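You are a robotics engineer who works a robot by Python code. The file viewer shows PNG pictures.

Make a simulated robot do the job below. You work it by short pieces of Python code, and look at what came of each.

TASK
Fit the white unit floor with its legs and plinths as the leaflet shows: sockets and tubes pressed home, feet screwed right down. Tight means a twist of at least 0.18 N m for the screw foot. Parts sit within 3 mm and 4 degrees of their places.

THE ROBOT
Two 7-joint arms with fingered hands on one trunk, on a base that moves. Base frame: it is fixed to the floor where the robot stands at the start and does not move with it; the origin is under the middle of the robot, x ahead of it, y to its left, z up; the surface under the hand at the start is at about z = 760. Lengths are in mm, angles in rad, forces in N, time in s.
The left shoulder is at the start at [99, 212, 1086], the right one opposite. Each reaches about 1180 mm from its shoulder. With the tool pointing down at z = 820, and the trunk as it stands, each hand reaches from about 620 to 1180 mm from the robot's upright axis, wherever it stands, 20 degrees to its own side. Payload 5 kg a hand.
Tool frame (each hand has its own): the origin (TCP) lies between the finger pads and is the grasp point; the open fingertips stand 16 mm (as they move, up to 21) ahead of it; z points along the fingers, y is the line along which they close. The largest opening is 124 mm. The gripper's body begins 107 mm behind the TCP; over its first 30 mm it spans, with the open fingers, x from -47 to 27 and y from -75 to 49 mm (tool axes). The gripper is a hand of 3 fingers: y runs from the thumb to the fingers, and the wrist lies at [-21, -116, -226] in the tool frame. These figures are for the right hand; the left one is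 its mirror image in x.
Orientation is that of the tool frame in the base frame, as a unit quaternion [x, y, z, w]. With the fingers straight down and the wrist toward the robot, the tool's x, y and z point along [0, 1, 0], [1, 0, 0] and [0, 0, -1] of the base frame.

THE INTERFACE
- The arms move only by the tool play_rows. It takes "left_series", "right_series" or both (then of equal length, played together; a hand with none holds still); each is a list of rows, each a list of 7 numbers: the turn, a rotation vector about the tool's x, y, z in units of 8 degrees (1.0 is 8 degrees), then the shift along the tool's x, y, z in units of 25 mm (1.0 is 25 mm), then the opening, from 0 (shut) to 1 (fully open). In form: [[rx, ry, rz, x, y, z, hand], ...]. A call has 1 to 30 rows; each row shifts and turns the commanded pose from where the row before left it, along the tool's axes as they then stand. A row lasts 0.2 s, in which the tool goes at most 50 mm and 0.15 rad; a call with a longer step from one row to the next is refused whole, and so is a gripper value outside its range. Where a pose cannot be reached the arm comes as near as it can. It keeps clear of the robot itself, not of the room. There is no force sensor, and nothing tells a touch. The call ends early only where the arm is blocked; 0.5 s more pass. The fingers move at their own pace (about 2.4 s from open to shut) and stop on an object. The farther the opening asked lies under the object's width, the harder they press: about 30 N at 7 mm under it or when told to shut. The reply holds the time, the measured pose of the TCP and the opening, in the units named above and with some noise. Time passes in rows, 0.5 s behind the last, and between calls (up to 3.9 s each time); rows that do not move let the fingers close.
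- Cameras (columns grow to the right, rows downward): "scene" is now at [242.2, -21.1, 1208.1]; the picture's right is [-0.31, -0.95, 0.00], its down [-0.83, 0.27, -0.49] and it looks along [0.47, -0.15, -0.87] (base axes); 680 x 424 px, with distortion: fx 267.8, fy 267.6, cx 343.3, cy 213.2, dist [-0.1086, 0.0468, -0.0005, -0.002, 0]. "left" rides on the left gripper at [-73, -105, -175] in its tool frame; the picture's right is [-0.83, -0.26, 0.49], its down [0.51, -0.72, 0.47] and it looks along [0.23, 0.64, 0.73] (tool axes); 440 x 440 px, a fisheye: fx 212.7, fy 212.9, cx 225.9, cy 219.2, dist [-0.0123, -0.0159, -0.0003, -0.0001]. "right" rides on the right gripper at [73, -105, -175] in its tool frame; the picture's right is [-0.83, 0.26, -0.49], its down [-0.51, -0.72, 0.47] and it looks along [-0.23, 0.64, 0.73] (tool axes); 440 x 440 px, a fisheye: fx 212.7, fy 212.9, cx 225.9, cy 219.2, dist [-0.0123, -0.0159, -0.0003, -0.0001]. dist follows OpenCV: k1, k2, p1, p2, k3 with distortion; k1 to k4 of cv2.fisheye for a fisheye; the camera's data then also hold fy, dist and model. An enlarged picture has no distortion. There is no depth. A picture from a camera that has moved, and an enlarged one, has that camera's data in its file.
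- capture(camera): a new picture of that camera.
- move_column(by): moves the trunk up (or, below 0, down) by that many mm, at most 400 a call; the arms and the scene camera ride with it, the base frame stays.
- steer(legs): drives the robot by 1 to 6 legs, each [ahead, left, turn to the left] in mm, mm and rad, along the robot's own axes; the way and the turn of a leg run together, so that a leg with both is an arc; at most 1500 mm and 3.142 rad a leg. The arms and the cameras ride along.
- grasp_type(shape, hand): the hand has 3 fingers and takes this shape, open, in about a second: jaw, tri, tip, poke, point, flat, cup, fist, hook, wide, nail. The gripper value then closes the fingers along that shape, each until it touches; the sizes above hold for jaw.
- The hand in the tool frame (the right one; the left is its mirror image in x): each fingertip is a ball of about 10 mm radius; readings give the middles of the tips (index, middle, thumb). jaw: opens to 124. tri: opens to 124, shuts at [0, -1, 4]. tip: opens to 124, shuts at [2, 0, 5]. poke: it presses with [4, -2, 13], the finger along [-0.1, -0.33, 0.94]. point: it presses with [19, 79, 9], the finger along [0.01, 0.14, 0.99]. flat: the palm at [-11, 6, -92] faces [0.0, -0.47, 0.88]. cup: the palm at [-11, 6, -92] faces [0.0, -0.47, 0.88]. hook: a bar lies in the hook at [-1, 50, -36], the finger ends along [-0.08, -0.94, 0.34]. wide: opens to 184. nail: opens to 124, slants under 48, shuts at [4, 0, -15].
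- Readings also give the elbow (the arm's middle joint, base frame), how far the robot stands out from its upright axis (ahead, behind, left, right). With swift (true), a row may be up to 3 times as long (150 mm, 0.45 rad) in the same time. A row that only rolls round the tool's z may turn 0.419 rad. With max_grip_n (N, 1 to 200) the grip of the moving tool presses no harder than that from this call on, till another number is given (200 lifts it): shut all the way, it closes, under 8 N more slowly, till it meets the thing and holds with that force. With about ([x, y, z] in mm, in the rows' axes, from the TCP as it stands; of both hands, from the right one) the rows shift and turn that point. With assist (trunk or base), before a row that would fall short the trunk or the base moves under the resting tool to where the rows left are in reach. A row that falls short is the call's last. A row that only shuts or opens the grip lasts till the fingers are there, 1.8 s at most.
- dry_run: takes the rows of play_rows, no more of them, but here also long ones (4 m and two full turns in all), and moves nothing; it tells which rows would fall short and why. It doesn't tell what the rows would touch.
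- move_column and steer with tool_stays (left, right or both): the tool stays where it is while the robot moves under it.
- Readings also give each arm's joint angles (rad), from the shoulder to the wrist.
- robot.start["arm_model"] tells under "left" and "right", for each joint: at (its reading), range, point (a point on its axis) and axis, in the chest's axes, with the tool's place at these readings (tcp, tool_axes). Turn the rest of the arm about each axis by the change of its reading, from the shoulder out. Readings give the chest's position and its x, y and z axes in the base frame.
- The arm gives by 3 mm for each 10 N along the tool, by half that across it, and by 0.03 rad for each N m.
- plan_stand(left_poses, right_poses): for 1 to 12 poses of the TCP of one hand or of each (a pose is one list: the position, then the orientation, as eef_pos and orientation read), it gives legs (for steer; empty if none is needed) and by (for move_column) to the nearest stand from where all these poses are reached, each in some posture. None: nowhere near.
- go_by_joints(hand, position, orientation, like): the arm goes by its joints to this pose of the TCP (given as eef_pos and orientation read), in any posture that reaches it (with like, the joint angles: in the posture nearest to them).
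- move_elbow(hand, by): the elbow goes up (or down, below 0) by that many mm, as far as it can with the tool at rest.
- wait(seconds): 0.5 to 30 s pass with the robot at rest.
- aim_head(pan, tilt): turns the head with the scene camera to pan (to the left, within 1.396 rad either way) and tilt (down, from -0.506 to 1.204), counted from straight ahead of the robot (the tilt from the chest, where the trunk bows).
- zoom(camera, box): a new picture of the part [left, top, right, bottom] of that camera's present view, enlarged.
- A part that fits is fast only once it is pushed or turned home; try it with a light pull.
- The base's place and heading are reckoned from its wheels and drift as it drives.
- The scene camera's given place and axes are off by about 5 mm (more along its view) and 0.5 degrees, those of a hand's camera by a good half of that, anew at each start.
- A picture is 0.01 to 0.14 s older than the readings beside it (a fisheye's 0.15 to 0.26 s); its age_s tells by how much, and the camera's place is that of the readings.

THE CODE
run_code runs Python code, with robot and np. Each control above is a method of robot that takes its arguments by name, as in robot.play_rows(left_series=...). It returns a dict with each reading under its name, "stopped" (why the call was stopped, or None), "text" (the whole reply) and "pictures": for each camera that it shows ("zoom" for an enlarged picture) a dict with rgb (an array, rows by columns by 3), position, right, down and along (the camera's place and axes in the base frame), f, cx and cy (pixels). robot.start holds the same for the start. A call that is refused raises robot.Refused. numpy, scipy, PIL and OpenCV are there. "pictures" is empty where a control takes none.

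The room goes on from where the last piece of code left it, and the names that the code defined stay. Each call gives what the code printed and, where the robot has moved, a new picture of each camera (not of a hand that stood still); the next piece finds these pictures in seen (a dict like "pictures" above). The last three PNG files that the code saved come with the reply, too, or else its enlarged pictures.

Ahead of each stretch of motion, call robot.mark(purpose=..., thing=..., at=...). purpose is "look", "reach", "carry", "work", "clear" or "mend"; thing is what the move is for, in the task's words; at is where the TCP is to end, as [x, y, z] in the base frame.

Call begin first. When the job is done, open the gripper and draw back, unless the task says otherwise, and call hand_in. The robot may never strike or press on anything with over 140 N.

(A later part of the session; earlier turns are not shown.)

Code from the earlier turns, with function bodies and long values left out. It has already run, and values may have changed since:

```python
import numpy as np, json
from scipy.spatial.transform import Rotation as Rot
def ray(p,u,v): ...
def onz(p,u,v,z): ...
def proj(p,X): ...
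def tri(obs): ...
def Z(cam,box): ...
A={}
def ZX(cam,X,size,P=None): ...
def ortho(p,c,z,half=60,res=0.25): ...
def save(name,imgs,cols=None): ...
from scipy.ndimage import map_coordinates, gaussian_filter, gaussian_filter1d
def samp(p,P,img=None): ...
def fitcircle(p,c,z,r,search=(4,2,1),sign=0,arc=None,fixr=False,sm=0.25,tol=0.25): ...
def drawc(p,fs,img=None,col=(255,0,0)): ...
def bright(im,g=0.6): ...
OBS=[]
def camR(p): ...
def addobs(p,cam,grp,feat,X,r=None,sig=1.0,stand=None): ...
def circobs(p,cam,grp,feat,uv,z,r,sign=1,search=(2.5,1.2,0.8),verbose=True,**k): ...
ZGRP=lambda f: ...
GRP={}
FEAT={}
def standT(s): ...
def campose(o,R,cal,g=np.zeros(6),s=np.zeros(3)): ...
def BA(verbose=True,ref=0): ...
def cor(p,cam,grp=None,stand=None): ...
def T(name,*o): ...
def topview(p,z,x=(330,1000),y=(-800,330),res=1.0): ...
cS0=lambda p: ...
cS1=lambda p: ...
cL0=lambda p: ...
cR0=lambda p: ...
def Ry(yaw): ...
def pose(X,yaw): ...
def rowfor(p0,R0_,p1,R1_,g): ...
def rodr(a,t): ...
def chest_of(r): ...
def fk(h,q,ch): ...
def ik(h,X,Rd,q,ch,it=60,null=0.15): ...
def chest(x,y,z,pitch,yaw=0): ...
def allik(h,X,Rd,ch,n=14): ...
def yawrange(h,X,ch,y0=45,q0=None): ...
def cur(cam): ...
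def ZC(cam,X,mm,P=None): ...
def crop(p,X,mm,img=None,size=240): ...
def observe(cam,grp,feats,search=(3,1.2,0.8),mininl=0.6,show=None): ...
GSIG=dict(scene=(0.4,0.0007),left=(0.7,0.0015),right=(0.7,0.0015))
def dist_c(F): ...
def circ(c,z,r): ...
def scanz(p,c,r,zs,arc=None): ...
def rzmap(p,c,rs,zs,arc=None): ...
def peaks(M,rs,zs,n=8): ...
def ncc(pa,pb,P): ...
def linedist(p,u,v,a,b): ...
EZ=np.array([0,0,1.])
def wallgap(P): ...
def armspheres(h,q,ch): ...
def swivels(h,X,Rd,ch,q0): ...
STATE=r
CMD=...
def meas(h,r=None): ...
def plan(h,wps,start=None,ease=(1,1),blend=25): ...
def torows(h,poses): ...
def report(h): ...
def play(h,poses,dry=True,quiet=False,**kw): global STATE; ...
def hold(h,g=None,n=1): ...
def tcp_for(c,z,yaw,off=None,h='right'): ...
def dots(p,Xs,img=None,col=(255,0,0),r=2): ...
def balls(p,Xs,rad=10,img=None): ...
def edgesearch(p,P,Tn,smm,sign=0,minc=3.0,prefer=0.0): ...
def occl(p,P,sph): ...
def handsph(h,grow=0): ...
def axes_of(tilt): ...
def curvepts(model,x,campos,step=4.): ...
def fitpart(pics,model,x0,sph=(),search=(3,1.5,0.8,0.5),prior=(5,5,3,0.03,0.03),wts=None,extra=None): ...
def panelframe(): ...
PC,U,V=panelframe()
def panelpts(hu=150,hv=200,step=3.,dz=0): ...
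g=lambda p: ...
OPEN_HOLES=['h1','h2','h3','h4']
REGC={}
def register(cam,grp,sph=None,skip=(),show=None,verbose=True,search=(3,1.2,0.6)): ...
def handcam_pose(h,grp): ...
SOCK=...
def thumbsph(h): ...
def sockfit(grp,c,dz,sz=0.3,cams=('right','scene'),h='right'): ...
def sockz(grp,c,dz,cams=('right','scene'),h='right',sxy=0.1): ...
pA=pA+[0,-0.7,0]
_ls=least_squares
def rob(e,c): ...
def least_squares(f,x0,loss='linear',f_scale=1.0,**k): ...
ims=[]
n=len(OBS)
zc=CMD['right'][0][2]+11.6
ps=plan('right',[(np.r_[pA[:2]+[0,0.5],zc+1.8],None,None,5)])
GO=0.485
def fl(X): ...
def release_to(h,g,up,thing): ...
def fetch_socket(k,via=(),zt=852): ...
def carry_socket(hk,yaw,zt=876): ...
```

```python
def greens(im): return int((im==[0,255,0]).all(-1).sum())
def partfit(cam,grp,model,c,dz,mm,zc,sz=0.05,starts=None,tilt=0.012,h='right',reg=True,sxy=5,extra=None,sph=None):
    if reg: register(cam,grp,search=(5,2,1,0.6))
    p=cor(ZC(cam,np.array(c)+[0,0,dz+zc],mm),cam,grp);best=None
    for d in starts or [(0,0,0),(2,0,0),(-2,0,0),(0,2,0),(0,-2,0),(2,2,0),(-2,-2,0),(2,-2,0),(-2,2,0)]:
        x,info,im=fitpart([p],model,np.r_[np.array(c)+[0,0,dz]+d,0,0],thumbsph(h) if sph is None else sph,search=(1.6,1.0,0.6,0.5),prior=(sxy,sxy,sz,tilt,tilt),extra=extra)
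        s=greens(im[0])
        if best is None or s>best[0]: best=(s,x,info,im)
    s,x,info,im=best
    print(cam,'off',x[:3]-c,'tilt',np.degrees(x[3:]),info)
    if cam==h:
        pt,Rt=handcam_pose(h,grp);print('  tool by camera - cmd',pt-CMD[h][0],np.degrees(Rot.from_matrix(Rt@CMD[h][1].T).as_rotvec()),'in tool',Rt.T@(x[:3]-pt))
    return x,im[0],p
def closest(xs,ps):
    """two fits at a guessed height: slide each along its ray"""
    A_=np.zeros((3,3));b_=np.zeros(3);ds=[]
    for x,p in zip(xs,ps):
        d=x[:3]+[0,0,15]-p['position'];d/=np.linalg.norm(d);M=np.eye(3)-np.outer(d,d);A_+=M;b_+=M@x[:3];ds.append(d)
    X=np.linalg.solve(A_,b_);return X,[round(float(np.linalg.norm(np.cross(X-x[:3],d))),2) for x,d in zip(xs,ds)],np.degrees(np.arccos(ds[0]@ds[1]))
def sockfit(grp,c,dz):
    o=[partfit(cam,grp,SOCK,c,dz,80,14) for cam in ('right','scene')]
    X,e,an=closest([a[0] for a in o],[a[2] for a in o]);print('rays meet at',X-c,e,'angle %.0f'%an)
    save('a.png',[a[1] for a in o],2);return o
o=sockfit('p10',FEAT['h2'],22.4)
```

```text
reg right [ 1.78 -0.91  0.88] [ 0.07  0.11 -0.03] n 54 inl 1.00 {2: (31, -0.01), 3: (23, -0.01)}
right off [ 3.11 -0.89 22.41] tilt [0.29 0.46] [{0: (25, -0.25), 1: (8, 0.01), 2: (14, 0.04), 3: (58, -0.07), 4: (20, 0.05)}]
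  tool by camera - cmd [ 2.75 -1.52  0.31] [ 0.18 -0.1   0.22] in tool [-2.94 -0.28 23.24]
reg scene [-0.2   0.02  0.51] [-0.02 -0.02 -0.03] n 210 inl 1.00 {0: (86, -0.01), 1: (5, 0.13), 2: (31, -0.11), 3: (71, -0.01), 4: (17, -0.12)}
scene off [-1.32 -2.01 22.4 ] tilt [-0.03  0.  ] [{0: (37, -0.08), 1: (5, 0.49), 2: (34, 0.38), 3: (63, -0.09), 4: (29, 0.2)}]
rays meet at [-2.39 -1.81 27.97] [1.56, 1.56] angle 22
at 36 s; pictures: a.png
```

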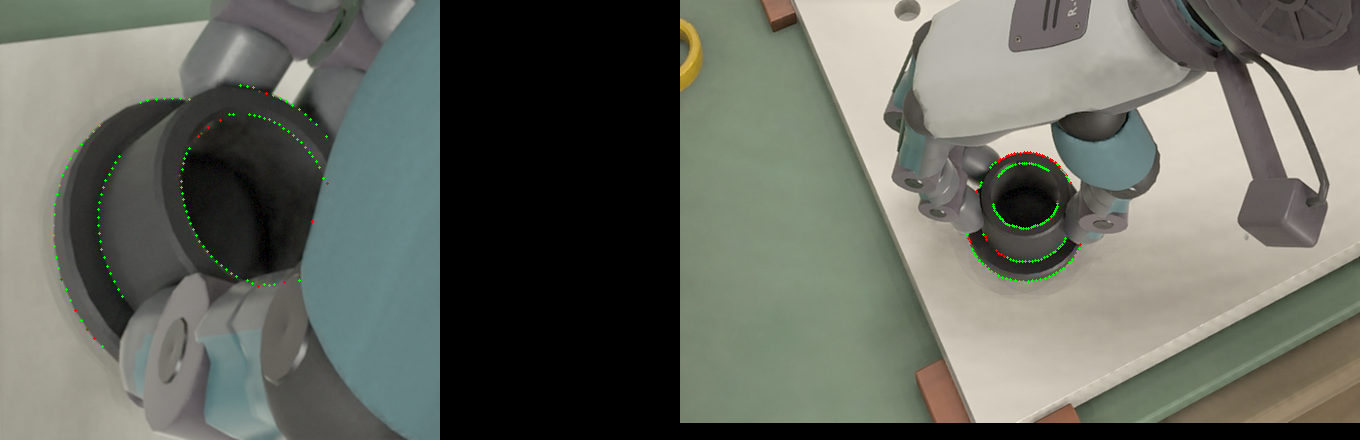

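```python
P,Tn,ids=panelpts(dz=-16)
for nm,p in [('cA',cS0(A['cA'])),('cB',cS0(A['cB']))]:
    uv,n,ok,sc=edgesearch(p,P,Tn,2,-1,4);e=((uv-proj(p,P))*n).sum(1)/sc;m=ok&(ids==2);print(nm,m.sum(),np.median(e[m]),np.percentile(e[m],[25,75]))
def register(cam,grp,sph=None,skip=(),show=False,verbose=True,search=(4,2,1,0.6)):
    raw=cur(cam);GRP[cam,grp]=np.zeros(6);p0=cor(raw,cam);H,W=raw['rgb'].shape[:2]
    sph=(thumbsph('right')+handsph('right')[:22]+handsph('right')[-4:]+handsph('left')) if sph is None else sph
    P,Tn,ids=panelpts(step=4.);nout=np.cross(Tn,EZ)*-1
    nout*=np.sign(((P-PC)*nout).sum(1))[:,None]
    v=p0['position']-P;sep=16*(v*nout).sum(1)/np.linalg.norm(v,axis=1)      # seen width of the side face
    along=np.abs(((P-PC)*Tn).sum(1));half=np.where(ids%2==0,200,150);free=along<half-52
    top=(sep<0.2)|(sep>1.5);bot=(sep>=0.2)&free
    late=np.r_[sep[top]>0.2,np.zeros(bot.sum(),bool)]
    mc=np.r_[np.where(sep[top]>0.2,2.,7.),np.full(bot.sum(),6.)]
    P=np.r_[P[top],P[bot]-[0,0,15.7]];Tn=np.r_[Tn[top],Tn[bot]];ids=np.r_[ids[top],ids[bot]+20];sg=-np.ones(len(P))
    th=np.radians(np.arange(0,360,10.))
    cs={k:(FEAT[k],7.22) for k in OPEN_HOLES};cs.update(REGC)
    for j,(k,(c,r)) in enumerate(cs.items()):
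        if k in skip: continue
        P=np.r_[P,c+r*np.stack([np.cos(th),np.sin(th),0*th],-1)];Tn=np.r_[Tn,np.stack([np.sin(th),-np.cos(th),0*th],-1)]
        ids=np.r_[ids,[4+j]*len(th)];sg=np.r_[sg,np.ones(len(th))];mc=np.r_[mc,np.full(len(th),2.5)];late=np.r_[late,np.full(len(th),r>8)]
    uv=proj(p0,P);vis=occl(p0,P,sph)&(uv[:,0]>3)&(uv[:,0]<W-3)&(uv[:,1]>3)&(uv[:,1]<H-3)
    if cam!='scene': vis&=np.hypot(uv[:,0]-226,uv[:,1]-219)<180
    P,Tn,ids,sg,mc,uv,late=P[vis],Tn[vis],ids[vis],sg[vis],mc[vis],uv[vis],late[vis]
    w,h=(W/5.5,H/5.5) if cam=='scene' else (80,80);todo=np.ones(len(P),bool);tiles=[]
    while todo.sum()>4 and len(tiles)<10:
        c=uv[todo];cnt=((np.abs(c[:,None,0]-c[None,:,0])<0.42*w)&(np.abs(c[:,None,1]-c[None,:,1])<0.42*h)).sum(1);m=c[cnt.argmax()]
        l=min(max(m[0]-w/2,0),W-w);t=min(max(m[1]-h/2,0),H-h);zp=Z(cam,[l,t,l+w,t+h]);q=proj(cor(zp,cam),P);hh,ww=zp['rgb'].shape[:2]
        zp['blur']=gaussian_filter(zp['rgb'].astype(float),(0.6,0.6,0))
        ins=todo&(q[:,0]>14)&(q[:,0]<ww-14)&(q[:,1]>14)&(q[:,1]<hh-14)&((P-p0['position'])@p0['along']>20);tiles.append((zp,ins))
        todo&=~ins;todo&=~((np.abs(uv[:,0]-m[0])<0.2*w)&(np.abs(uv[:,1]-m[1])<0.2*h))
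    g=np.zeros(6);pr=np.r_[[GSIG[cam][0]]*3,[GSIG[cam][1]]*3]*1.3
    for s in search:
        D=[];GRP[cam,grp]=g
        for zp,ins in tiles:
            if s>1.5 and (~late).sum()>30: ins=ins&~late
            if ins.sum()<2: continue
            q=cor(zp,cam,grp);u_,n,ok,sc=edgesearch(q,P[ins],Tn[ins],s,sg[ins],mc[ins])
            if ok.sum()>1: D.append((zp,P[ins][ok],u_[ok],n[ok],sc[ok],ids[ins][ok]))
        def parts(g):
            GRP[cam,grp]=g;return np.concatenate([((proj(cor(zp,cam,grp),Pk)-u_)*n).sum(1)/sc for zp,Pk,u_,n,sc,_ in D])
        o=least_squares(lambda g:np.r_[parts(g)/0.45,g/pr],g,loss='cauchy',f_scale=max(0.6,s/1.5),x_scale=pr);g=o.x
    e=parts(g);I=np.concatenate([d[5] for d in D]);GRP[cam,grp]=g
    if verbose: print('reg',cam,g[:3],np.degrees(g[3:]),'n',len(e),'inl %.2f'%(np.abs(e)<0.3).mean(),{int(k):(int((I==k).sum()),round(float(np.median(e[I==k])),2)) for k in np.unique(I)})
    if show:
        ims=[]
        for zp,Pk,u_,n,sc,_ in D: ims.append(dots(cor(zp,cam,grp),Pk,np.ascontiguousarray(zp['rgb'].copy()),r=1))
        save('reg.png',ims,3)
    return g
register('right','p10',show=True)
o=sockfit('p10',FEAT['h2'],22.4)
```

```text
cA 17 0.29794482146922807 [0.3 0.3]
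cB 22 0.4373816309036481 [0.43 0.49]
reg right [-0.87 -0.62 -0.22] [ 0.06 -0.04 -0.02] n 102 inl 0.97 {0: (13, 0.01), 2: (30, 0.14), 3: (25, 0.01), 22: (34, -0.09)}
reg right [-0.87 -0.62 -0.22] [ 0.07 -0.04 -0.02] n 103 inl 0.95 {0: (13, 0.0), 2: (31, 0.13), 3: (25, 0.01), 22: (34, -0.07)}
right off [-0.7  -1.13 22.41] tilt [0.17 0.47] [{0: (26, -0.16), 1: (8, -0.07), 2: (14, 0.17), 3: (49, -0.03), 4: (22, 0.07)}]
  tool by camera - cmd [-0.53 -1.4  -0.62] [0.17 0.04 0.28] in tool [-2.75 -0.83 22.32]
reg scene [-0.75  0.32  1.07] [-0.05 -0.1  -0.01] n 264 inl 0.92 {0: (99, -0.01), 2: (49, 0.18), 4: (13, 0.23), 22: (54, -0.13), 23: (49, -0.01)}
scene off [-1.15 -0.23 22.4 ] tilt [-0.04 -0.13] [{0: (37, 0.0), 1: (5, 0.57), 2: (35, 0.39), 3: (63, 0.0), 4: (30, 0.19)}]
rays meet at [-0.05 -0.65 20.86] [0.36, 0.36] angle 22
at 36 s; pictures: reg.png, a.png
```

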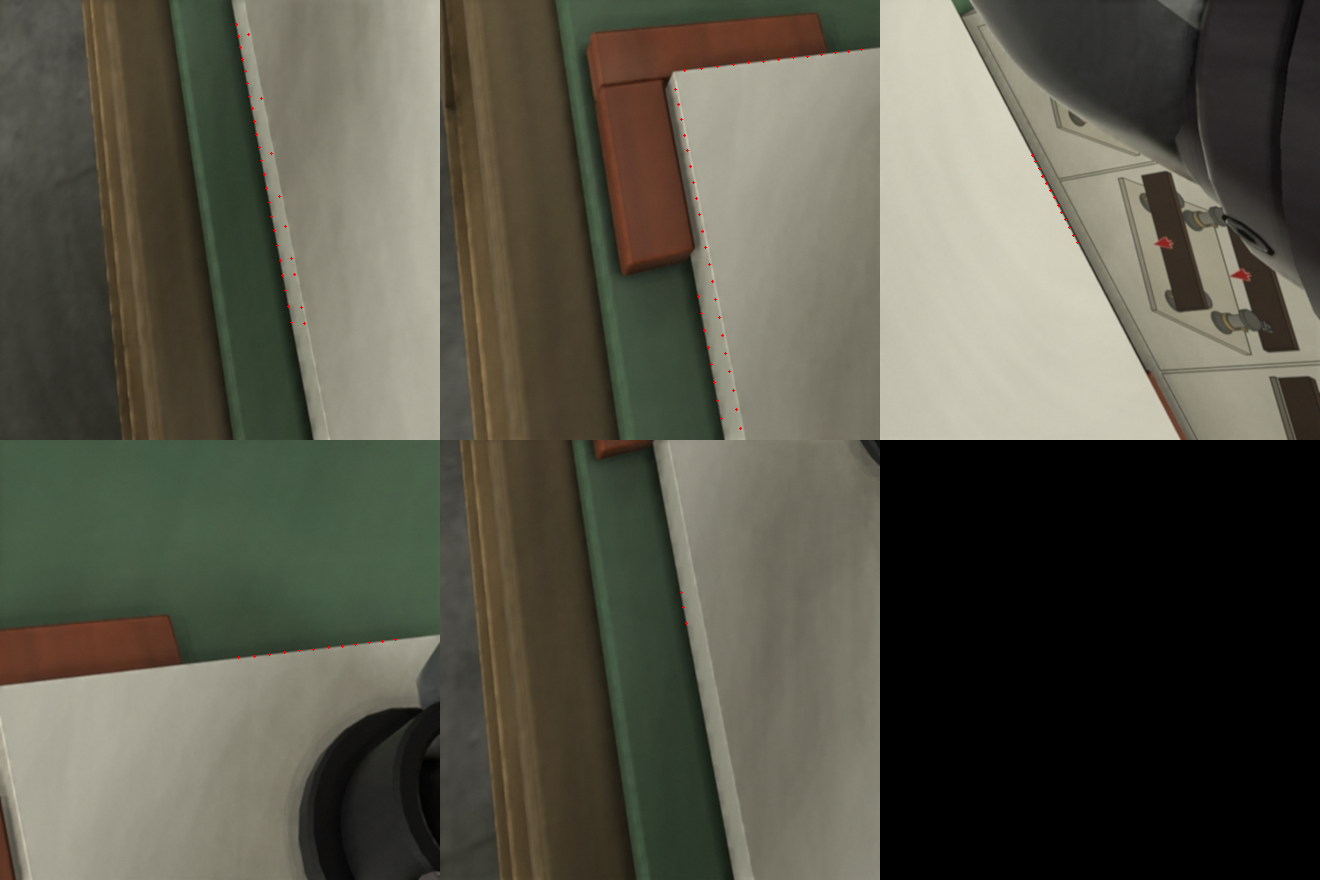

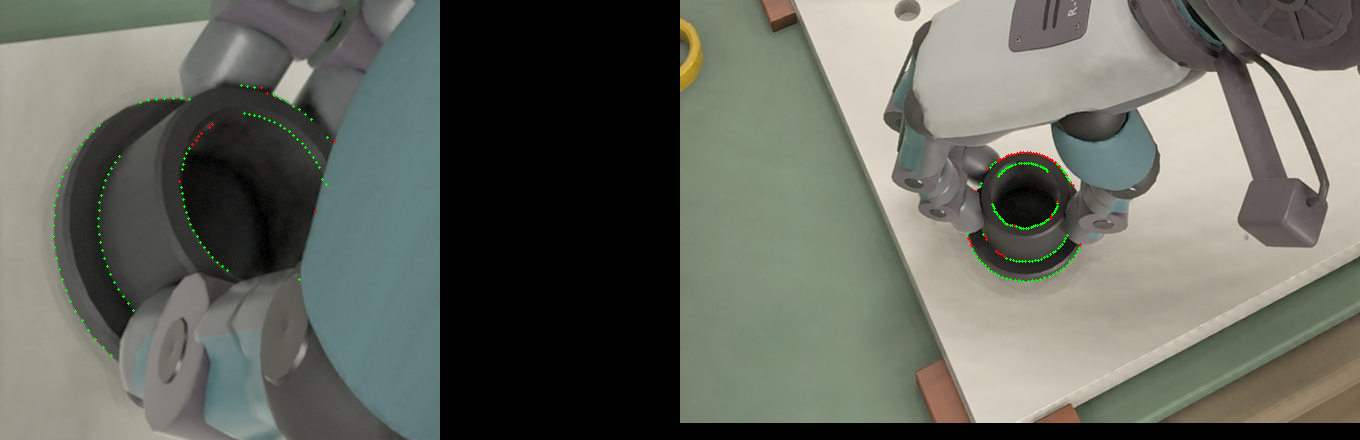

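```python
src=None
import inspect
_reg=register
def register(cam,grp,sph=None,skip=(),show=False,verbose=True,search=(4,2,1,0.6)):
    raw=cur(cam);GRP[cam,grp]=np.zeros(6);p0=cor(raw,cam);H,W=raw['rgb'].shape[:2]
    sph=(thumbsph('right')+handsph('right')[:22]+handsph('right')[-4:]+thumbsph('left')+handsph('left')[:22]+handsph('left')[-4:]) if sph is None else sph
    P,Tn,ids=panelpts(step=4.);nout=np.cross(Tn,EZ)*-1
    nout*=np.sign(((P-PC)*nout).sum(1))[:,None]
    v=p0['position']-P;sep=16*(v*nout).sum(1)/np.linalg.norm(v,axis=1)
    along=np.abs(((P-PC)*Tn).sum(1));half=np.where(ids%2==0,200,150);free=along<half-52
    top=(sep<0.2)|(sep>1.5)|((ids==3)&(cam=='scene'));bot=(sep>=0.2)&free&(ids==2)&(cam!='scene')
    late=np.r_[(sep[top]>0.2)&(cam!='scene'),np.zeros(bot.sum(),bool)]
    mc=np.r_[np.where(sep[top]>0.2,2.,7.),np.full(bot.sum(),6.)]
    P=np.r_[P[top],P[bot]-[0,0,16.3]];Tn=np.r_[Tn[top],Tn[bot]];ids=np.r_[ids[top],ids[bot]+20];sg=-np.ones(len(P))
    th=np.radians(np.arange(0,360,10.))
    cs={k:(FEAT[k],7.22) for k in OPEN_HOLES};cs.update(REGC)
    for j,(k,(c,r)) in enumerate(cs.items()):
        if k in skip: continue
        P=np.r_[P,c+r*np.stack([np.cos(th),np.sin(th),0*th],-1)];Tn=np.r_[Tn,np.stack([np.sin(th),-np.cos(th),0*th],-1)]
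        ids=np.r_[ids,[4+j]*len(th)];sg=np.r_[sg,np.ones(len(th))];mc=np.r_[mc,np.full(len(th),2.5)];late=np.r_[late,np.full(len(th),r>8)]
    uv=proj(p0,P);vis=occl(p0,P,sph)&(uv[:,0]>3)&(uv[:,0]<W-3)&(uv[:,1]>3)&(uv[:,1]<H-3)
    if cam!='scene': vis&=np.hypot(uv[:,0]-226,uv[:,1]-219)<180
    P,Tn,ids,sg,mc,uv,late=P[vis],Tn[vis],ids[vis],sg[vis],mc[vis],uv[vis],late[vis]
    w,h=(W/5.5,H/5.5) if cam=='scene' else (80,80);todo=np.ones(len(P),bool);tiles=[]
    while todo.sum()>4 and len(tiles)<10:
        c=uv[todo];cnt=((np.abs(c[:,None,0]-c[None,:,0])<0.42*w)&(np.abs(c[:,None,1]-c[None,:,1])<0.42*h)).sum(1);m=c[cnt.argmax()]
        l=min(max(m[0]-w/2,0),W-w);t=min(max(m[1]-h/2,0),H-h);zp=Z(cam,[l,t,l+w,t+h]);q=proj(cor(zp,cam),P);hh,ww=zp['rgb'].shape[:2]
        zp['blur']=gaussian_filter(zp['rgb'].astype(float),(0.6,0.6,0))
        ins=todo&(q[:,0]>14)&(q[:,0]<ww-14)&(q[:,1]>14)&(q[:,1]<hh-14)&((P-p0['position'])@p0['along']>20);tiles.append((zp,ins))
        todo&=~ins;todo&=~((np.abs(uv[:,0]-m[0])<0.2*w)&(np.abs(uv[:,1]-m[1])<0.2*h))
    g=np.zeros(6);pr=np.r_[[GSIG[cam][0]]*3,[GSIG[cam][1]]*3]*1.3
    for s in (search if cam!='scene' else (1.5,1,0.6)):
        D=[];GRP[cam,grp]=g
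        for zp,ins in tiles:
            if s>1.5 and (~late).sum()>30: ins=ins&~late
            if ins.sum()<2: continue
            q=cor(zp,cam,grp);u_,n,ok,sc=edgesearch(q,P[ins],Tn[ins],s,sg[ins],mc[ins])
            if ok.sum()>1: D.append((zp,P[ins][ok],u_[ok],n[ok],sc[ok],ids[ins][ok]))
        def parts(g):
            GRP[cam,grp]=g;return np.concatenate([((proj(cor(zp,cam,grp),Pk)-u_)*n).sum(1)/sc for zp,Pk,u_,n,sc,_ in D])
        o=least_squares(lambda g:np.r_[parts(g)/0.45,g/pr],g,loss='cauchy',f_scale=max(0.6,s/1.5),x_scale=pr);g=o.x
    e=parts(g);I=np.concatenate([d[5] for d in D]);GRP[cam,grp]=g
    if verbose: print('reg',cam,g[:3],np.degrees(g[3:]),'n',len(e),'inl %.2f'%(np.abs(e)<0.3).mean(),{int(k):(int((I==k).sum()),round(float(np.median(e[I==k])),2)) for k in np.unique(I)})
    if show:
        ims=[]
        for zp,Pk,u_,n,sc,_ in D: ims.append(dots(cor(zp,cam,grp),Pk,np.ascontiguousarray(zp['rgb'].copy()),r=1))
        save('reg.png',ims,3)
    return g
def dz_meas(h='right'): return meas(h)[0][2]-CMD[h][0][2]
def press_socket(hk,dxy,hgt,grp):
    pA=CMD['right'][0]+[dxy[0],dxy[1],0];zhome=pA[2]-hgt
    robot.mark(purpose='work',thing='socket',at=fl(np.r_[pA[:2],zhome]))
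    play('right',plan('right',[(np.r_[pA[:2],zhome+16],None,None,5),(np.r_[pA[:2],zhome+5],None,None,3)],blend=0.1))
    if dz_meas()>4.3: print('not in?');return False
    play('right',plan('right',[(np.r_[pA[:2],zhome-14],None,None,3.5)]))
    return True
def sockseat(grp,c,cams=('scene',)):
    o=[partfit(cam,grp,SOCK,c,0,80,14,sz=10,sxy=0.03,starts=[(0,0,0),(0,0,2),(0,0,4),(0,0,7)]) for cam in cams]
    save('a.png',[a[1] for a in o],2);return o
if press_socket('h2',(1.25,1.6),22.7,'p11'): o=sockseat('p11',FEAT['h2'],('right','scene'))
```

```text
right t 37.8 tcp [476.  -74.8 821.4] meas-cmd [ 0.59 -1.14  3.1 ] rot [-0.03 -0.11  0.09] w 31.1 tips [[9.2, 23.8, 3.6], [-16.2, 24.1, 5.2], [-0.4, -29.4, 3.5]]
   q [0.225, 0.614, -0.349, 2.143, 0.819, -1.239, -0.361] elbow [59.6, -411.7, 957.6] chest [6.5, 66.5, 1357.1] stopped None
right t 39.3 tcp [476.2 -74.1 812. ] meas-cmd [ 0.79 -0.44 12.7 ] rot [-0.1  -0.33 -0.17] w 32.3 tips [[8.9, 22.7, 3.9], [-16.2, 22.6, 3.7], [-0.4, -29.4, 3.5]]
   q [0.216, 0.613, -0.356, 2.124, 0.81, -1.215, -0.374] elbow [54.2, -411.3, 956.3] chest [5.5, 67.6, 1358.3] stopped None
reg right [-1.05  0.69 -0.37] [-0.02 -0.06 -0.04] n 81 inl 1.00 {2: (26, 0.07), 3: (24, 0.0), 22: (31, -0.05)}
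right off [-0.    0.01  0.41] tilt [-0.22 -0.69] [{0: (27, -0.07), 1: (7, -0.14), 2: (11, 0.19), 3: (42, -0.01), 4: (22, 0.14)}]
  tool by camera - cmd [-0.18 -0.33 10.65] [-0.05 -0.41  0.09] in tool [-2.72 -2.62 18.9 ]
reg scene [-0.34 -0.18  0.42] [-0.02 -0.01 -0.04] n 309 inl 0.95 {0: (99, -0.02), 1: (59, 0.0), 2: (45, -0.11), 3: (70, -0.01), 4: (36, -0.02)}
scene off [0.   0.   0.82] tilt [-0.52 -0.52] [{0: (35, 0.01), 1: (5, 0.29), 2: (33, 0.4), 3: (53, -0.01), 4: (25, 0.2)}]
at 39 s; pictures: scene, right, a.png
```

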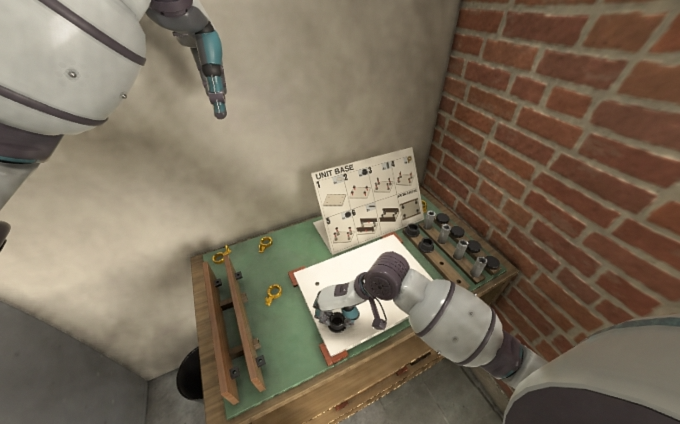

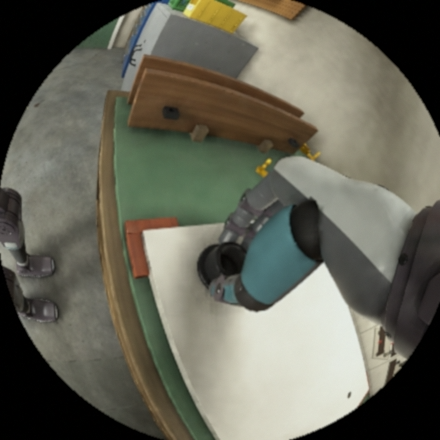

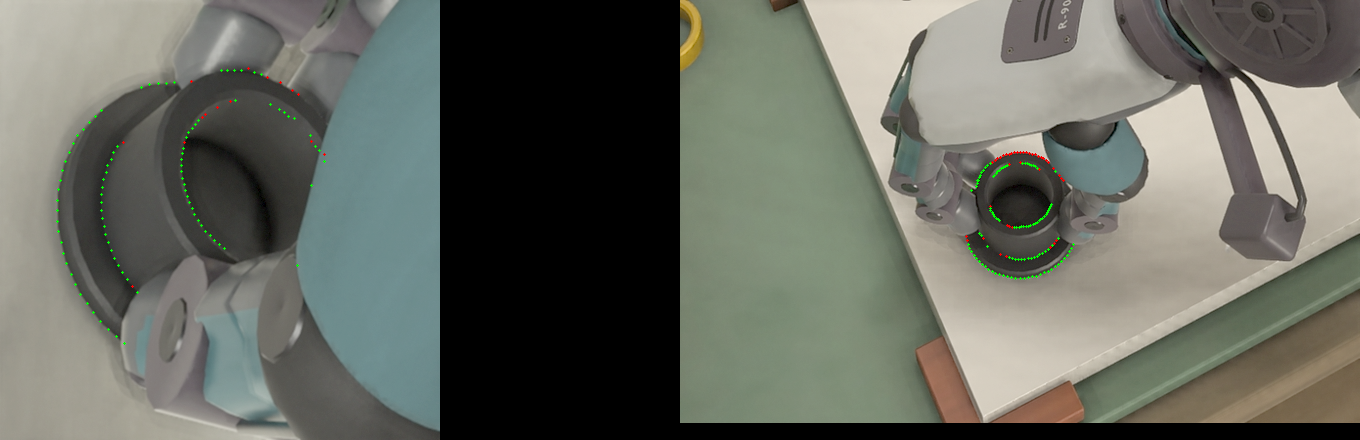

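```python
pA=CMD['right'][0].copy();zc=pA[2]+11.3
play('right',plan('right',[(pA-[0,0,4],None,None,2.5),(np.r_[pA[:2],zc+2.0],None,None,5)],blend=0.1))
o=sockseat('p12',FEAT['h2'],('right','scene'))
```

```text
right t 41.1 tcp [475.4 -73.4 812.4] meas-cmd [-0.01  0.26 -0.2 ] rot [ 0.15 -0.29 -0.17] w 32.1 tips [[8.9, 22.7, 3.9], [-16.2, 22.6, 3.7], [0.4, -30.6, 3.7]]
   q [0.22, 0.614, -0.356, 2.129, 0.815, -1.218, -0.37] elbow [57.4, -411.1, 953.4] chest [7.6, 67.0, 1357.5] stopped None
reg right [-0.74  1.29 -0.25] [-0.04 -0.06 -0.1 ] n 80 inl 1.00 {2: (26, 0.12), 3: (23, -0.01), 22: (31, -0.07)}
right off [ 0.01 -0.02  0.96] tilt [1.07 0.2 ] [{0: (26, 0.02), 1: (6, -0.01), 2: (17, 0.27), 3: (40, -0.01), 4: (21, 0.19)}]
  tool by camera - cmd [-0.19 -0.71 -0.56] [ 0.11 -0.17  0.1 ] in tool [-2.63 -2.32 20.43]
reg scene [-0.28 -0.09  0.5 ] [-0.02 -0.01 -0.04] n 302 inl 0.96 {0: (99, -0.02), 1: (58, 0.01), 2: (40, -0.11), 3: (69, -0.0), 4: (36, -0.06)}
scene off [0.   0.   0.67] tilt [-0.59 -0.46] [{0: (35, 0.0), 1: (6, 0.35), 2: (34, 0.4), 3: (52, -0.01), 4: (23, 0.29)}]
at 41 s; pictures: scene, a.png
```

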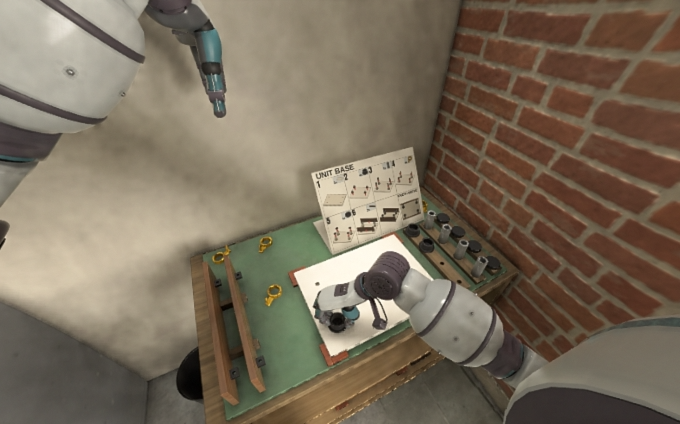

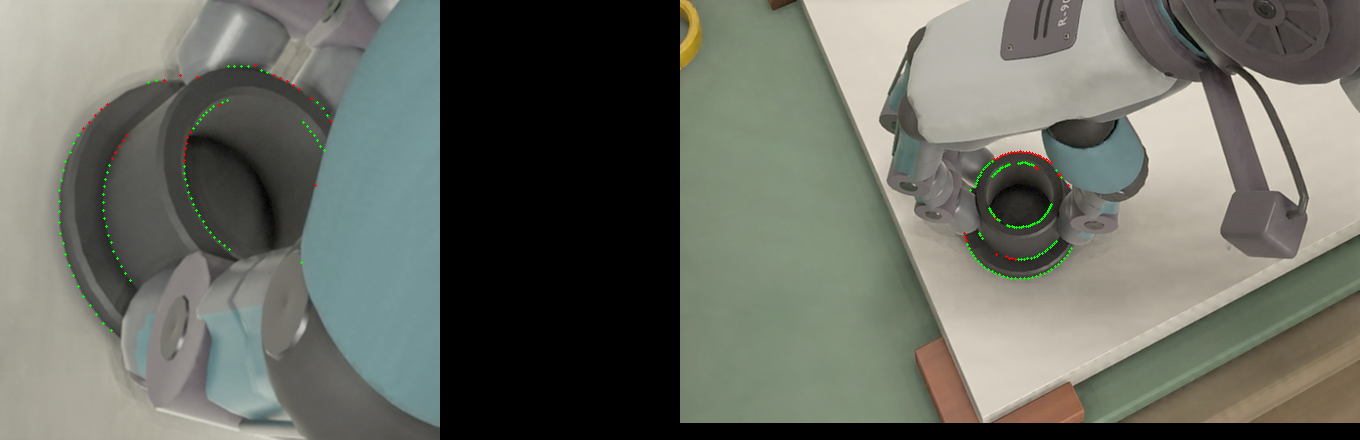

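```python
play('right',[(CMD['right'][0]+[0,0,1.6],CMD['right'][1],0.0)])
o=sockseat('p13',FEAT['h2'],('scene',))
assert o[0][0][2]-FEAT['h2'][2]<1.1
release_to('right',GO,40,'socket')
fetch_socket('s2',zt=850)
o=sockseat('p14',FEAT['h2'],('scene',))
carry_socket('h1',55)
OPEN_HOLES.remove('h1')
o=sockfit('p15',FEAT['h1'],22.4)
```

```text
right t 41.3 tcp [475.4 -73.5 812.6] meas-cmd [-0.01  0.16 -1.6 ] rot [ 0.18 -0.18 -0.17] w 32.1 tips [[8.9, 22.7, 3.9], [-16.2, 22.6, 3.7], [0.4, -30.6, 3.7]]
   q [0.218, 0.614, -0.356, 2.129, 0.815, -1.218, -0.37] elbow [57.4, -411.1, 953.4] chest [7.7, 67.0, 1357.6] stopped None
reg scene [-0.26 -0.13  0.4 ] [-0.02 -0.01 -0.04] n 305 inl 0.97 {0: (99, -0.02), 1: (58, 0.02), 2: (43, -0.1), 3: (69, -0.0), 4: (36, -0.11)}
scene off [0.   0.   0.76] tilt [-0.81 -0.66] [{0: (34, 0.0), 1: (5, 0.3), 2: (35, 0.39), 3: (53, -0.0), 4: (23, 0.29)}]
right t 48.4 tcp [ 623.1 -479.5  816.1] meas-cmd [-1.57 -0.16  0.1 ] rot [-0.08  0.08 -0.04] w 37.6 tips [[8.5, 27.8, 4.8], [-15.8, 26.6, 5.0], [-0.1, -29.6, 4.2]]
   q [0.253, 0.726, 0.127, 1.644, 0.808, -1.093, -0.136] elbow [71.1, -467.0, 999.2] chest [7.9, 67.1, 1357.3] stopped None
reg scene [-0.39 -0.24  0.54] [-0.03 -0.   -0.04] n 418 inl 1.00 {0: (99, -0.03), 1: (74, 0.0), 2: (99, -0.09), 3: (74, -0.01), 4: (36, -0.01), 5: (36, -0.01)}
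scene off [0.01 0.01 0.95] tilt [-1.02 -1.01] [{0: (40, 0.11), 1: (20, 0.27), 2: (37, 0.27), 3: (63, -0.11), 4: (28, 0.36)}]
right t 52.5 tcp [624.6 -63.3 837.9] meas-cmd [0.93 0.2  1.9 ] rot [-0.07  0.14 -0.38] w 32.9 tips [[8.1, 26.9, 4.8], [-15.6, 28.0, 3.9], [0.0, -27.7, 2.9]]
   q [0.548, 0.511, -0.428, 1.826, 0.883, -1.285, -0.431] elbow [191.8, -368.1, 957.6] chest [7.8, 67.1, 1357.5] stopped None
reg right [-0.22 -0.68  0.05] [ 0.03 -0.03 -0.02] n 83 inl 1.00 {0: (31, 0.01), 3: (52, 0.0)}
right off [ 3.04  3.22 22.41] tilt [-0.83 -0.84] [{0: (26, -0.19), 1: (8, 0.09), 2: (13, 0.03), 3: (68, -0.08), 4: (18, 0.09)}]
  tool by camera - cmd [0.73 1.24 2.23] [ 0.1   0.06 -0.27] in tool [-3.8   2.04 25.15]
reg scene [-0.11  0.03  0.57] [-0.01 -0.03 -0.05] n 143 inl 0.96 {0: (17, -0.12), 2: (52, -0.03), 3: (74, 0.0)}
scene off [ 0.64  1.05 22.4 ] tilt [-1.15 -1.1 ] [{0: (36, 0.01), 1: (2, -0.11), 2: (38, 0.35), 3: (63, -0.08), 4: (22, 0.22)}]
rays meet at [-1.79  1.77 27.69] [1.03, 1.03] angle 18
at 53 s; pictures: scene, right, a.png
```

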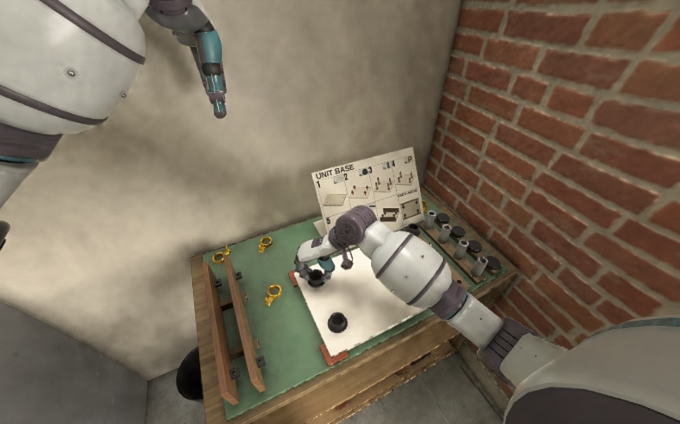

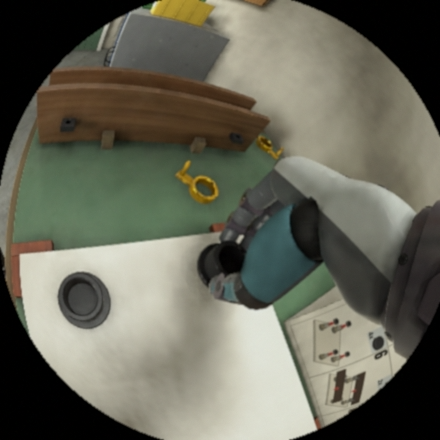

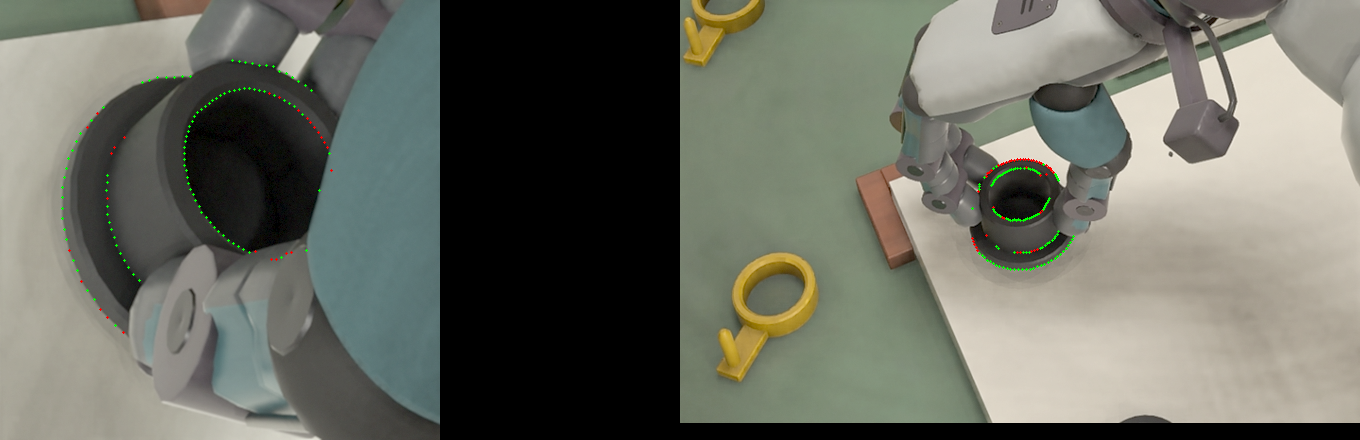

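```python
p=cur('right');print(p['position'],p['age_s'],seen['right']['position'],seen['right']['age_s'],cur('scene')['position'])
o=sockfit('p16',FEAT['h1'],24)
im0=[a[1] for a in o]
x,im,p=partfit('right','p16',SOCK,FEAT['h2'],0,80,14,reg=False,sph=[],starts=[(0,0,0),(1,0,0),(-1,0,0)])
x,im2,p=partfit('scene','p16',SOCK,FEAT['h2'],0,80,14,reg=False,sph=[],starts=[(0,0,0)])
save('a.png',im0+[im,im2],2)
```

```text
[ 504.5 -106.8 1013.1] 0.174 [ 504.5 -106.8 1013.1] 0.174 [ 145.3   34.7 1524.1]
reg right [-0.22 -0.68  0.05] [ 0.03 -0.03 -0.02] n 83 inl 1.00 {0: (31, 0.01), 3: (52, 0.0)}
right off [ 2.15  2.64 24.  ] tilt [-1.23 -1.1 ] [{0: (26, -0.04), 1: (7, 0.02), 2: (17, 0.24), 3: (63, -0.04), 4: (15, 0.2)}]
  tool by camera - cmd [0.73 1.24 2.23] [ 0.1   0.06 -0.27] in tool [-3.41  1.06 23.56]
reg scene [-0.11  0.03  0.58] [-0.01 -0.03 -0.05] n 142 inl 0.96 {0: (17, -0.12), 2: (51, -0.03), 3: (74, 0.0)}
scene off [-0.35  1.72 23.99] tilt [-0.7  -0.78] [{0: (33, 0.12), 1: (1, -0.12), 2: (37, 0.31), 3: (67, 0.01), 4: (18, 0.23)}]
rays meet at [-0.51  1.97 26.06] [1.05, 1.05] angle 18
right off [ 1.37  1.04 -0.01] tilt [3.32 0.52] [{0: (40, 0.08), 1: (4, 0.01), 2: (32, 0.08), 3: (36, -0.03), 4: (30, -0.06)}]
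  tool by camera - cmd [0.73 1.24 2.23] [ 0.1   0.06 -0.27] in tool [111.53 -96.66  47.72]
scene off [ 0.59  0.07 -0.01] tilt [-0.39 -1.22] [{0: (40, 0.01), 1: (22, 0.29), 2: (39, 0.19), 3: (59, -0.11), 4: (31, 0.2)}]
at 53 s; pictures: a.png
```

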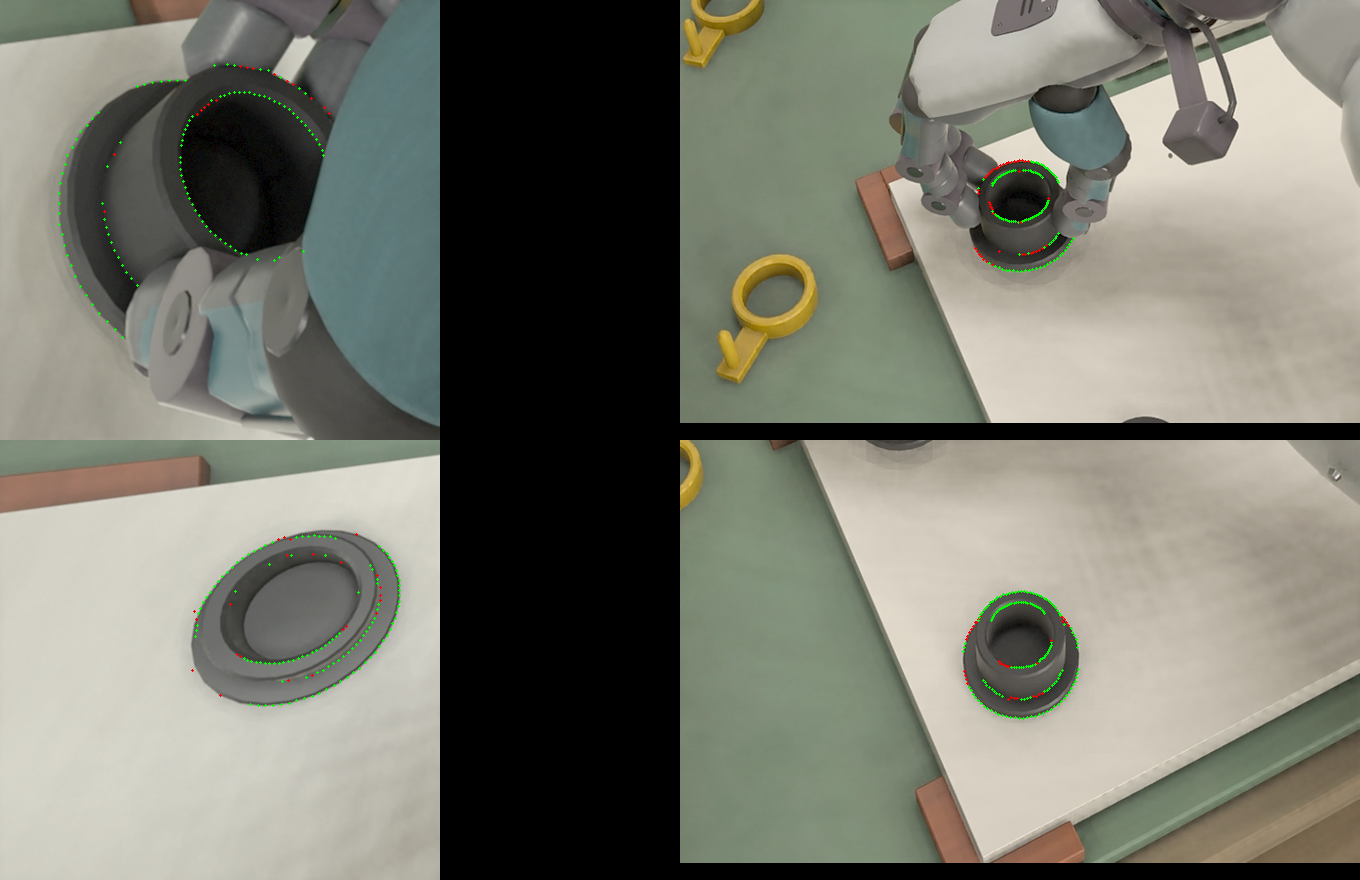

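```python
STATE=robot.wait(seconds=0.5);report('right')
GSIG=dict(scene=(0.4,0.0007),left=(1.0,0.0015),right=(1.0,0.0015))
REGC['S2']=(FEAT['h2']+[0,0,26.7],16.12)
o=sockfit('p17',FEAT['h1'],23)
im0=[a[1] for a in o]
x,im,p=partfit('right','p17',SOCK,FEAT['h2'],0,80,14,reg=False,sph=[],starts=[(0,0,0),(1,0,0),(-1,0,0)],tilt=0.002)
save('a.png',im0+[im],2)
```

```text
right t 53.0 tcp [624.8 -63.  837. ] meas-cmd [1.13 0.5  1.  ] rot [ 0.    0.   -0.38] w 32.9 tips [[8.1, 26.9, 4.8], [-15.6, 28.0, 3.9], [0.0, -27.7, 2.9]]
   q [0.548, 0.511, -0.428, 1.827, 0.883, -1.285, -0.431] elbow [191.8, -368.1, 957.6] chest [7.8, 67.1, 1357.6] stopped None
reg right [-1.72  1.56 -0.01] [-0.   -0.06 -0.02] n 90 inl 1.00 {0: (31, -0.01), 3: (52, 0.02), 5: (7, 0.01)}
right off [ 0.73  0.71 23.  ] tilt [-0.84 -1.11] [{0: (27, -0.08), 1: (8, -0.04), 2: (16, 0.18), 3: (50, -0.06), 4: (16, 0.21)}]
  tool by camera - cmd [-0.63 -0.52  0.95] [ 0.08  0.02 -0.28] in tool [-3.43  0.88 23.29]
reg scene [-0.09  0.05  0.59] [-0.01 -0.03 -0.05] n 165 inl 0.92 {0: (16, -0.09), 2: (53, -0.03), 3: (74, -0.0), 5: (22, -0.2)}
scene off [ 0.76  0.95 22.99] tilt [-1.21 -1.15] [{0: (36, 0.05), 1: (3, -0.05), 2: (38, 0.3), 3: (69, -0.03), 4: (23, 0.28)}]
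rays meet at [ 1.18  0.86 22.37] [0.01, 0.01] angle 18
right off [-0.19  0.11 -0.03] tilt [0.02 0.08] [{0: (40, 0.14), 1: (43, 0.13), 2: (34, 0.17), 3: (36, -0.02), 4: (30, 0.05)}]
  tool by camera - cmd [-0.63 -0.52  0.95] [ 0.08  0.02 -0.28] in tool [112.21 -96.12  46.36]
at 53 s; pictures: scene, a.png
```

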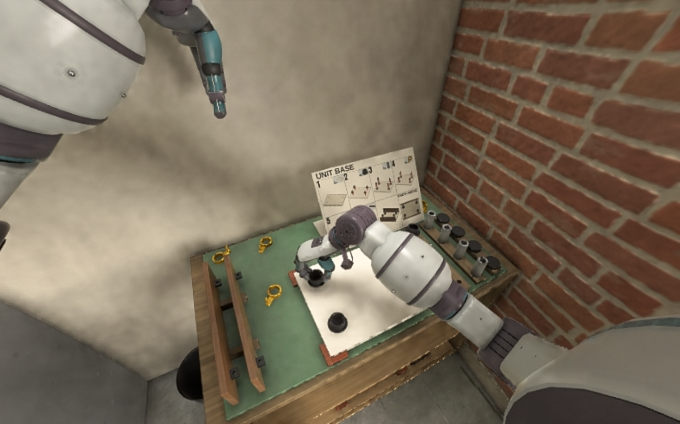

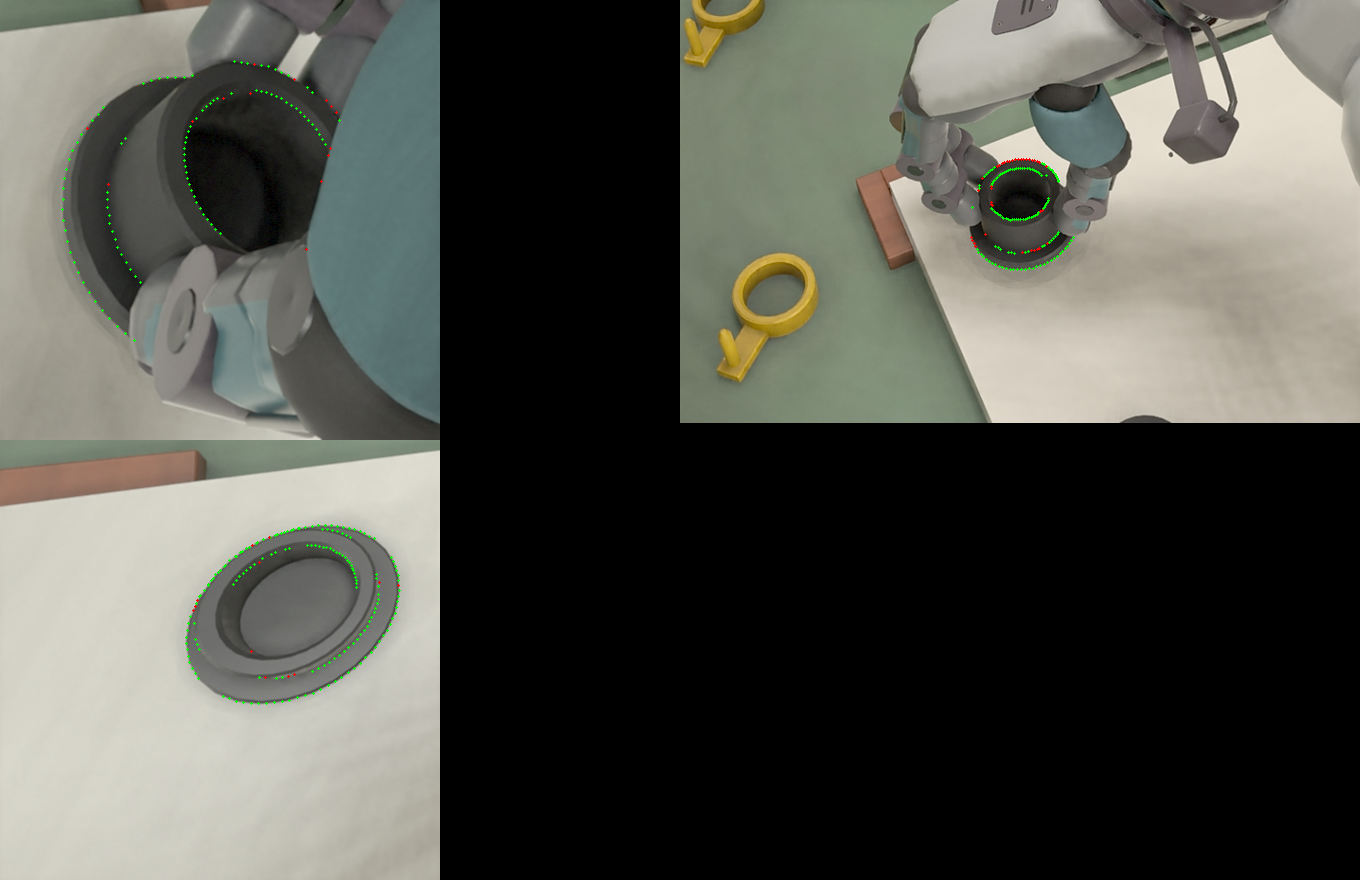

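```python
def press_socket(hk,dxy,hgt,grp):
    pA=CMD['right'][0]+[dxy[0],dxy[1],0];zhome=pA[2]-hgt
    robot.mark(purpose='work',thing='socket',at=fl(np.r_[pA[:2],zhome]))
    play('right',plan('right',[(np.r_[pA[:2],zhome+16],None,None,5),(np.r_[pA[:2],zhome+5],None,None,3)],blend=0.1))
    if dz_meas()>4.5: print('not in?');return False
    play('right',plan('right',[(np.r_[pA[:2],zhome-16],None,None,3.5)]))
    o=sockseat(grp,FEAT[hk],('scene',))
    if o[0][0][2]-FEAT[hk][2]>1.3: print('not down');return False
    zc=meas('right')[0][2]
    play('right',plan('right',[(np.r_[pA[:2],zc+2.6],None,None,5)]))
    o=sockseat(grp+'b',FEAT[hk],('scene',))
    return o[0][0][2]-FEAT[hk][2]<1.3
ok=press_socket('h1',(-1.0,-0.7),22.8,'p18');print(ok)
```

```text
right t 54.8 tcp [623.3 -63.2 820. ] meas-cmd [0.63 1.   1.8 ] rot [ 0.    0.   -0.38] w 32.9 tips [[7.7, 25.3, 4.5], [-15.6, 28.0, 3.9], [0.0, -27.7, 2.9]]
   q [0.532, 0.508, -0.433, 1.806, 0.878, -1.255, -0.45] elbow [184.9, -365.3, 957.3] chest [7.4, 67.1, 1357.6] stopped None
right t 56.5 tcp [623.9 -63.  812.1] meas-cmd [ 1.23  1.2  14.9 ] rot [ 0.12 -0.4  -0.53] w 33.9 tips [[8.0, 26.6, 3.9], [-16.5, 26.1, 3.6], [0.0, -27.7, 2.9]]
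   q [0.527, 0.504, -0.436, 1.787, 0.878, -1.232, -0.464] elbow [183.8, -364.6, 954.7] chest [4.9, 67.0, 1357.7] stopped None
reg scene [0.01 0.02 0.26] [-0.01 -0.03 -0.04] n 145 inl 0.89 {0: (4, -0.08), 1: (5, -0.02), 2: (42, -0.02), 3: (72, -0.0), 5: (22, -0.27)}
scene off [ 0.   -0.01  0.59] tilt [-0.05 -0.02] [{0: (35, 0.04), 1: (3, 0.28), 2: (18, 0.26), 3: (43, 0.08), 4: (24, 0.28)}]
right t 57.8 tcp [624.5 -63.8 813.9] meas-cmd [ 1.83  0.4  -0.8 ] rot [ 0.22 -0.07 -0.38] w 32.9 tips [[8.1, 26.3, 4.5], [-16.5, 26.1, 3.6], [-0.1, -27.7, 3.6]]
   q [0.529, 0.508, -0.436, 1.798, 0.878, -1.243, -0.456] elbow [185.8, -364.9, 956.1] chest [8.7, 66.9, 1356.5] stopped None
reg scene [-0.03 -0.02  0.47] [-0.   -0.03 -0.02] n 146 inl 0.86 {0: (4, -0.15), 1: (5, -0.02), 2: (42, -0.01), 3: (74, -0.01), 5: (21, -0.32)}
scene off [ 0.  -0.   0.3] tilt [-0.67 -0.16] [{0: (35, 0.09), 1: (1, 0.58), 2: (40, 0.34), 3: (43, -0.09), 4: (26, 0.37)}]
True
at 58 s; pictures: scene, right, a.png
```

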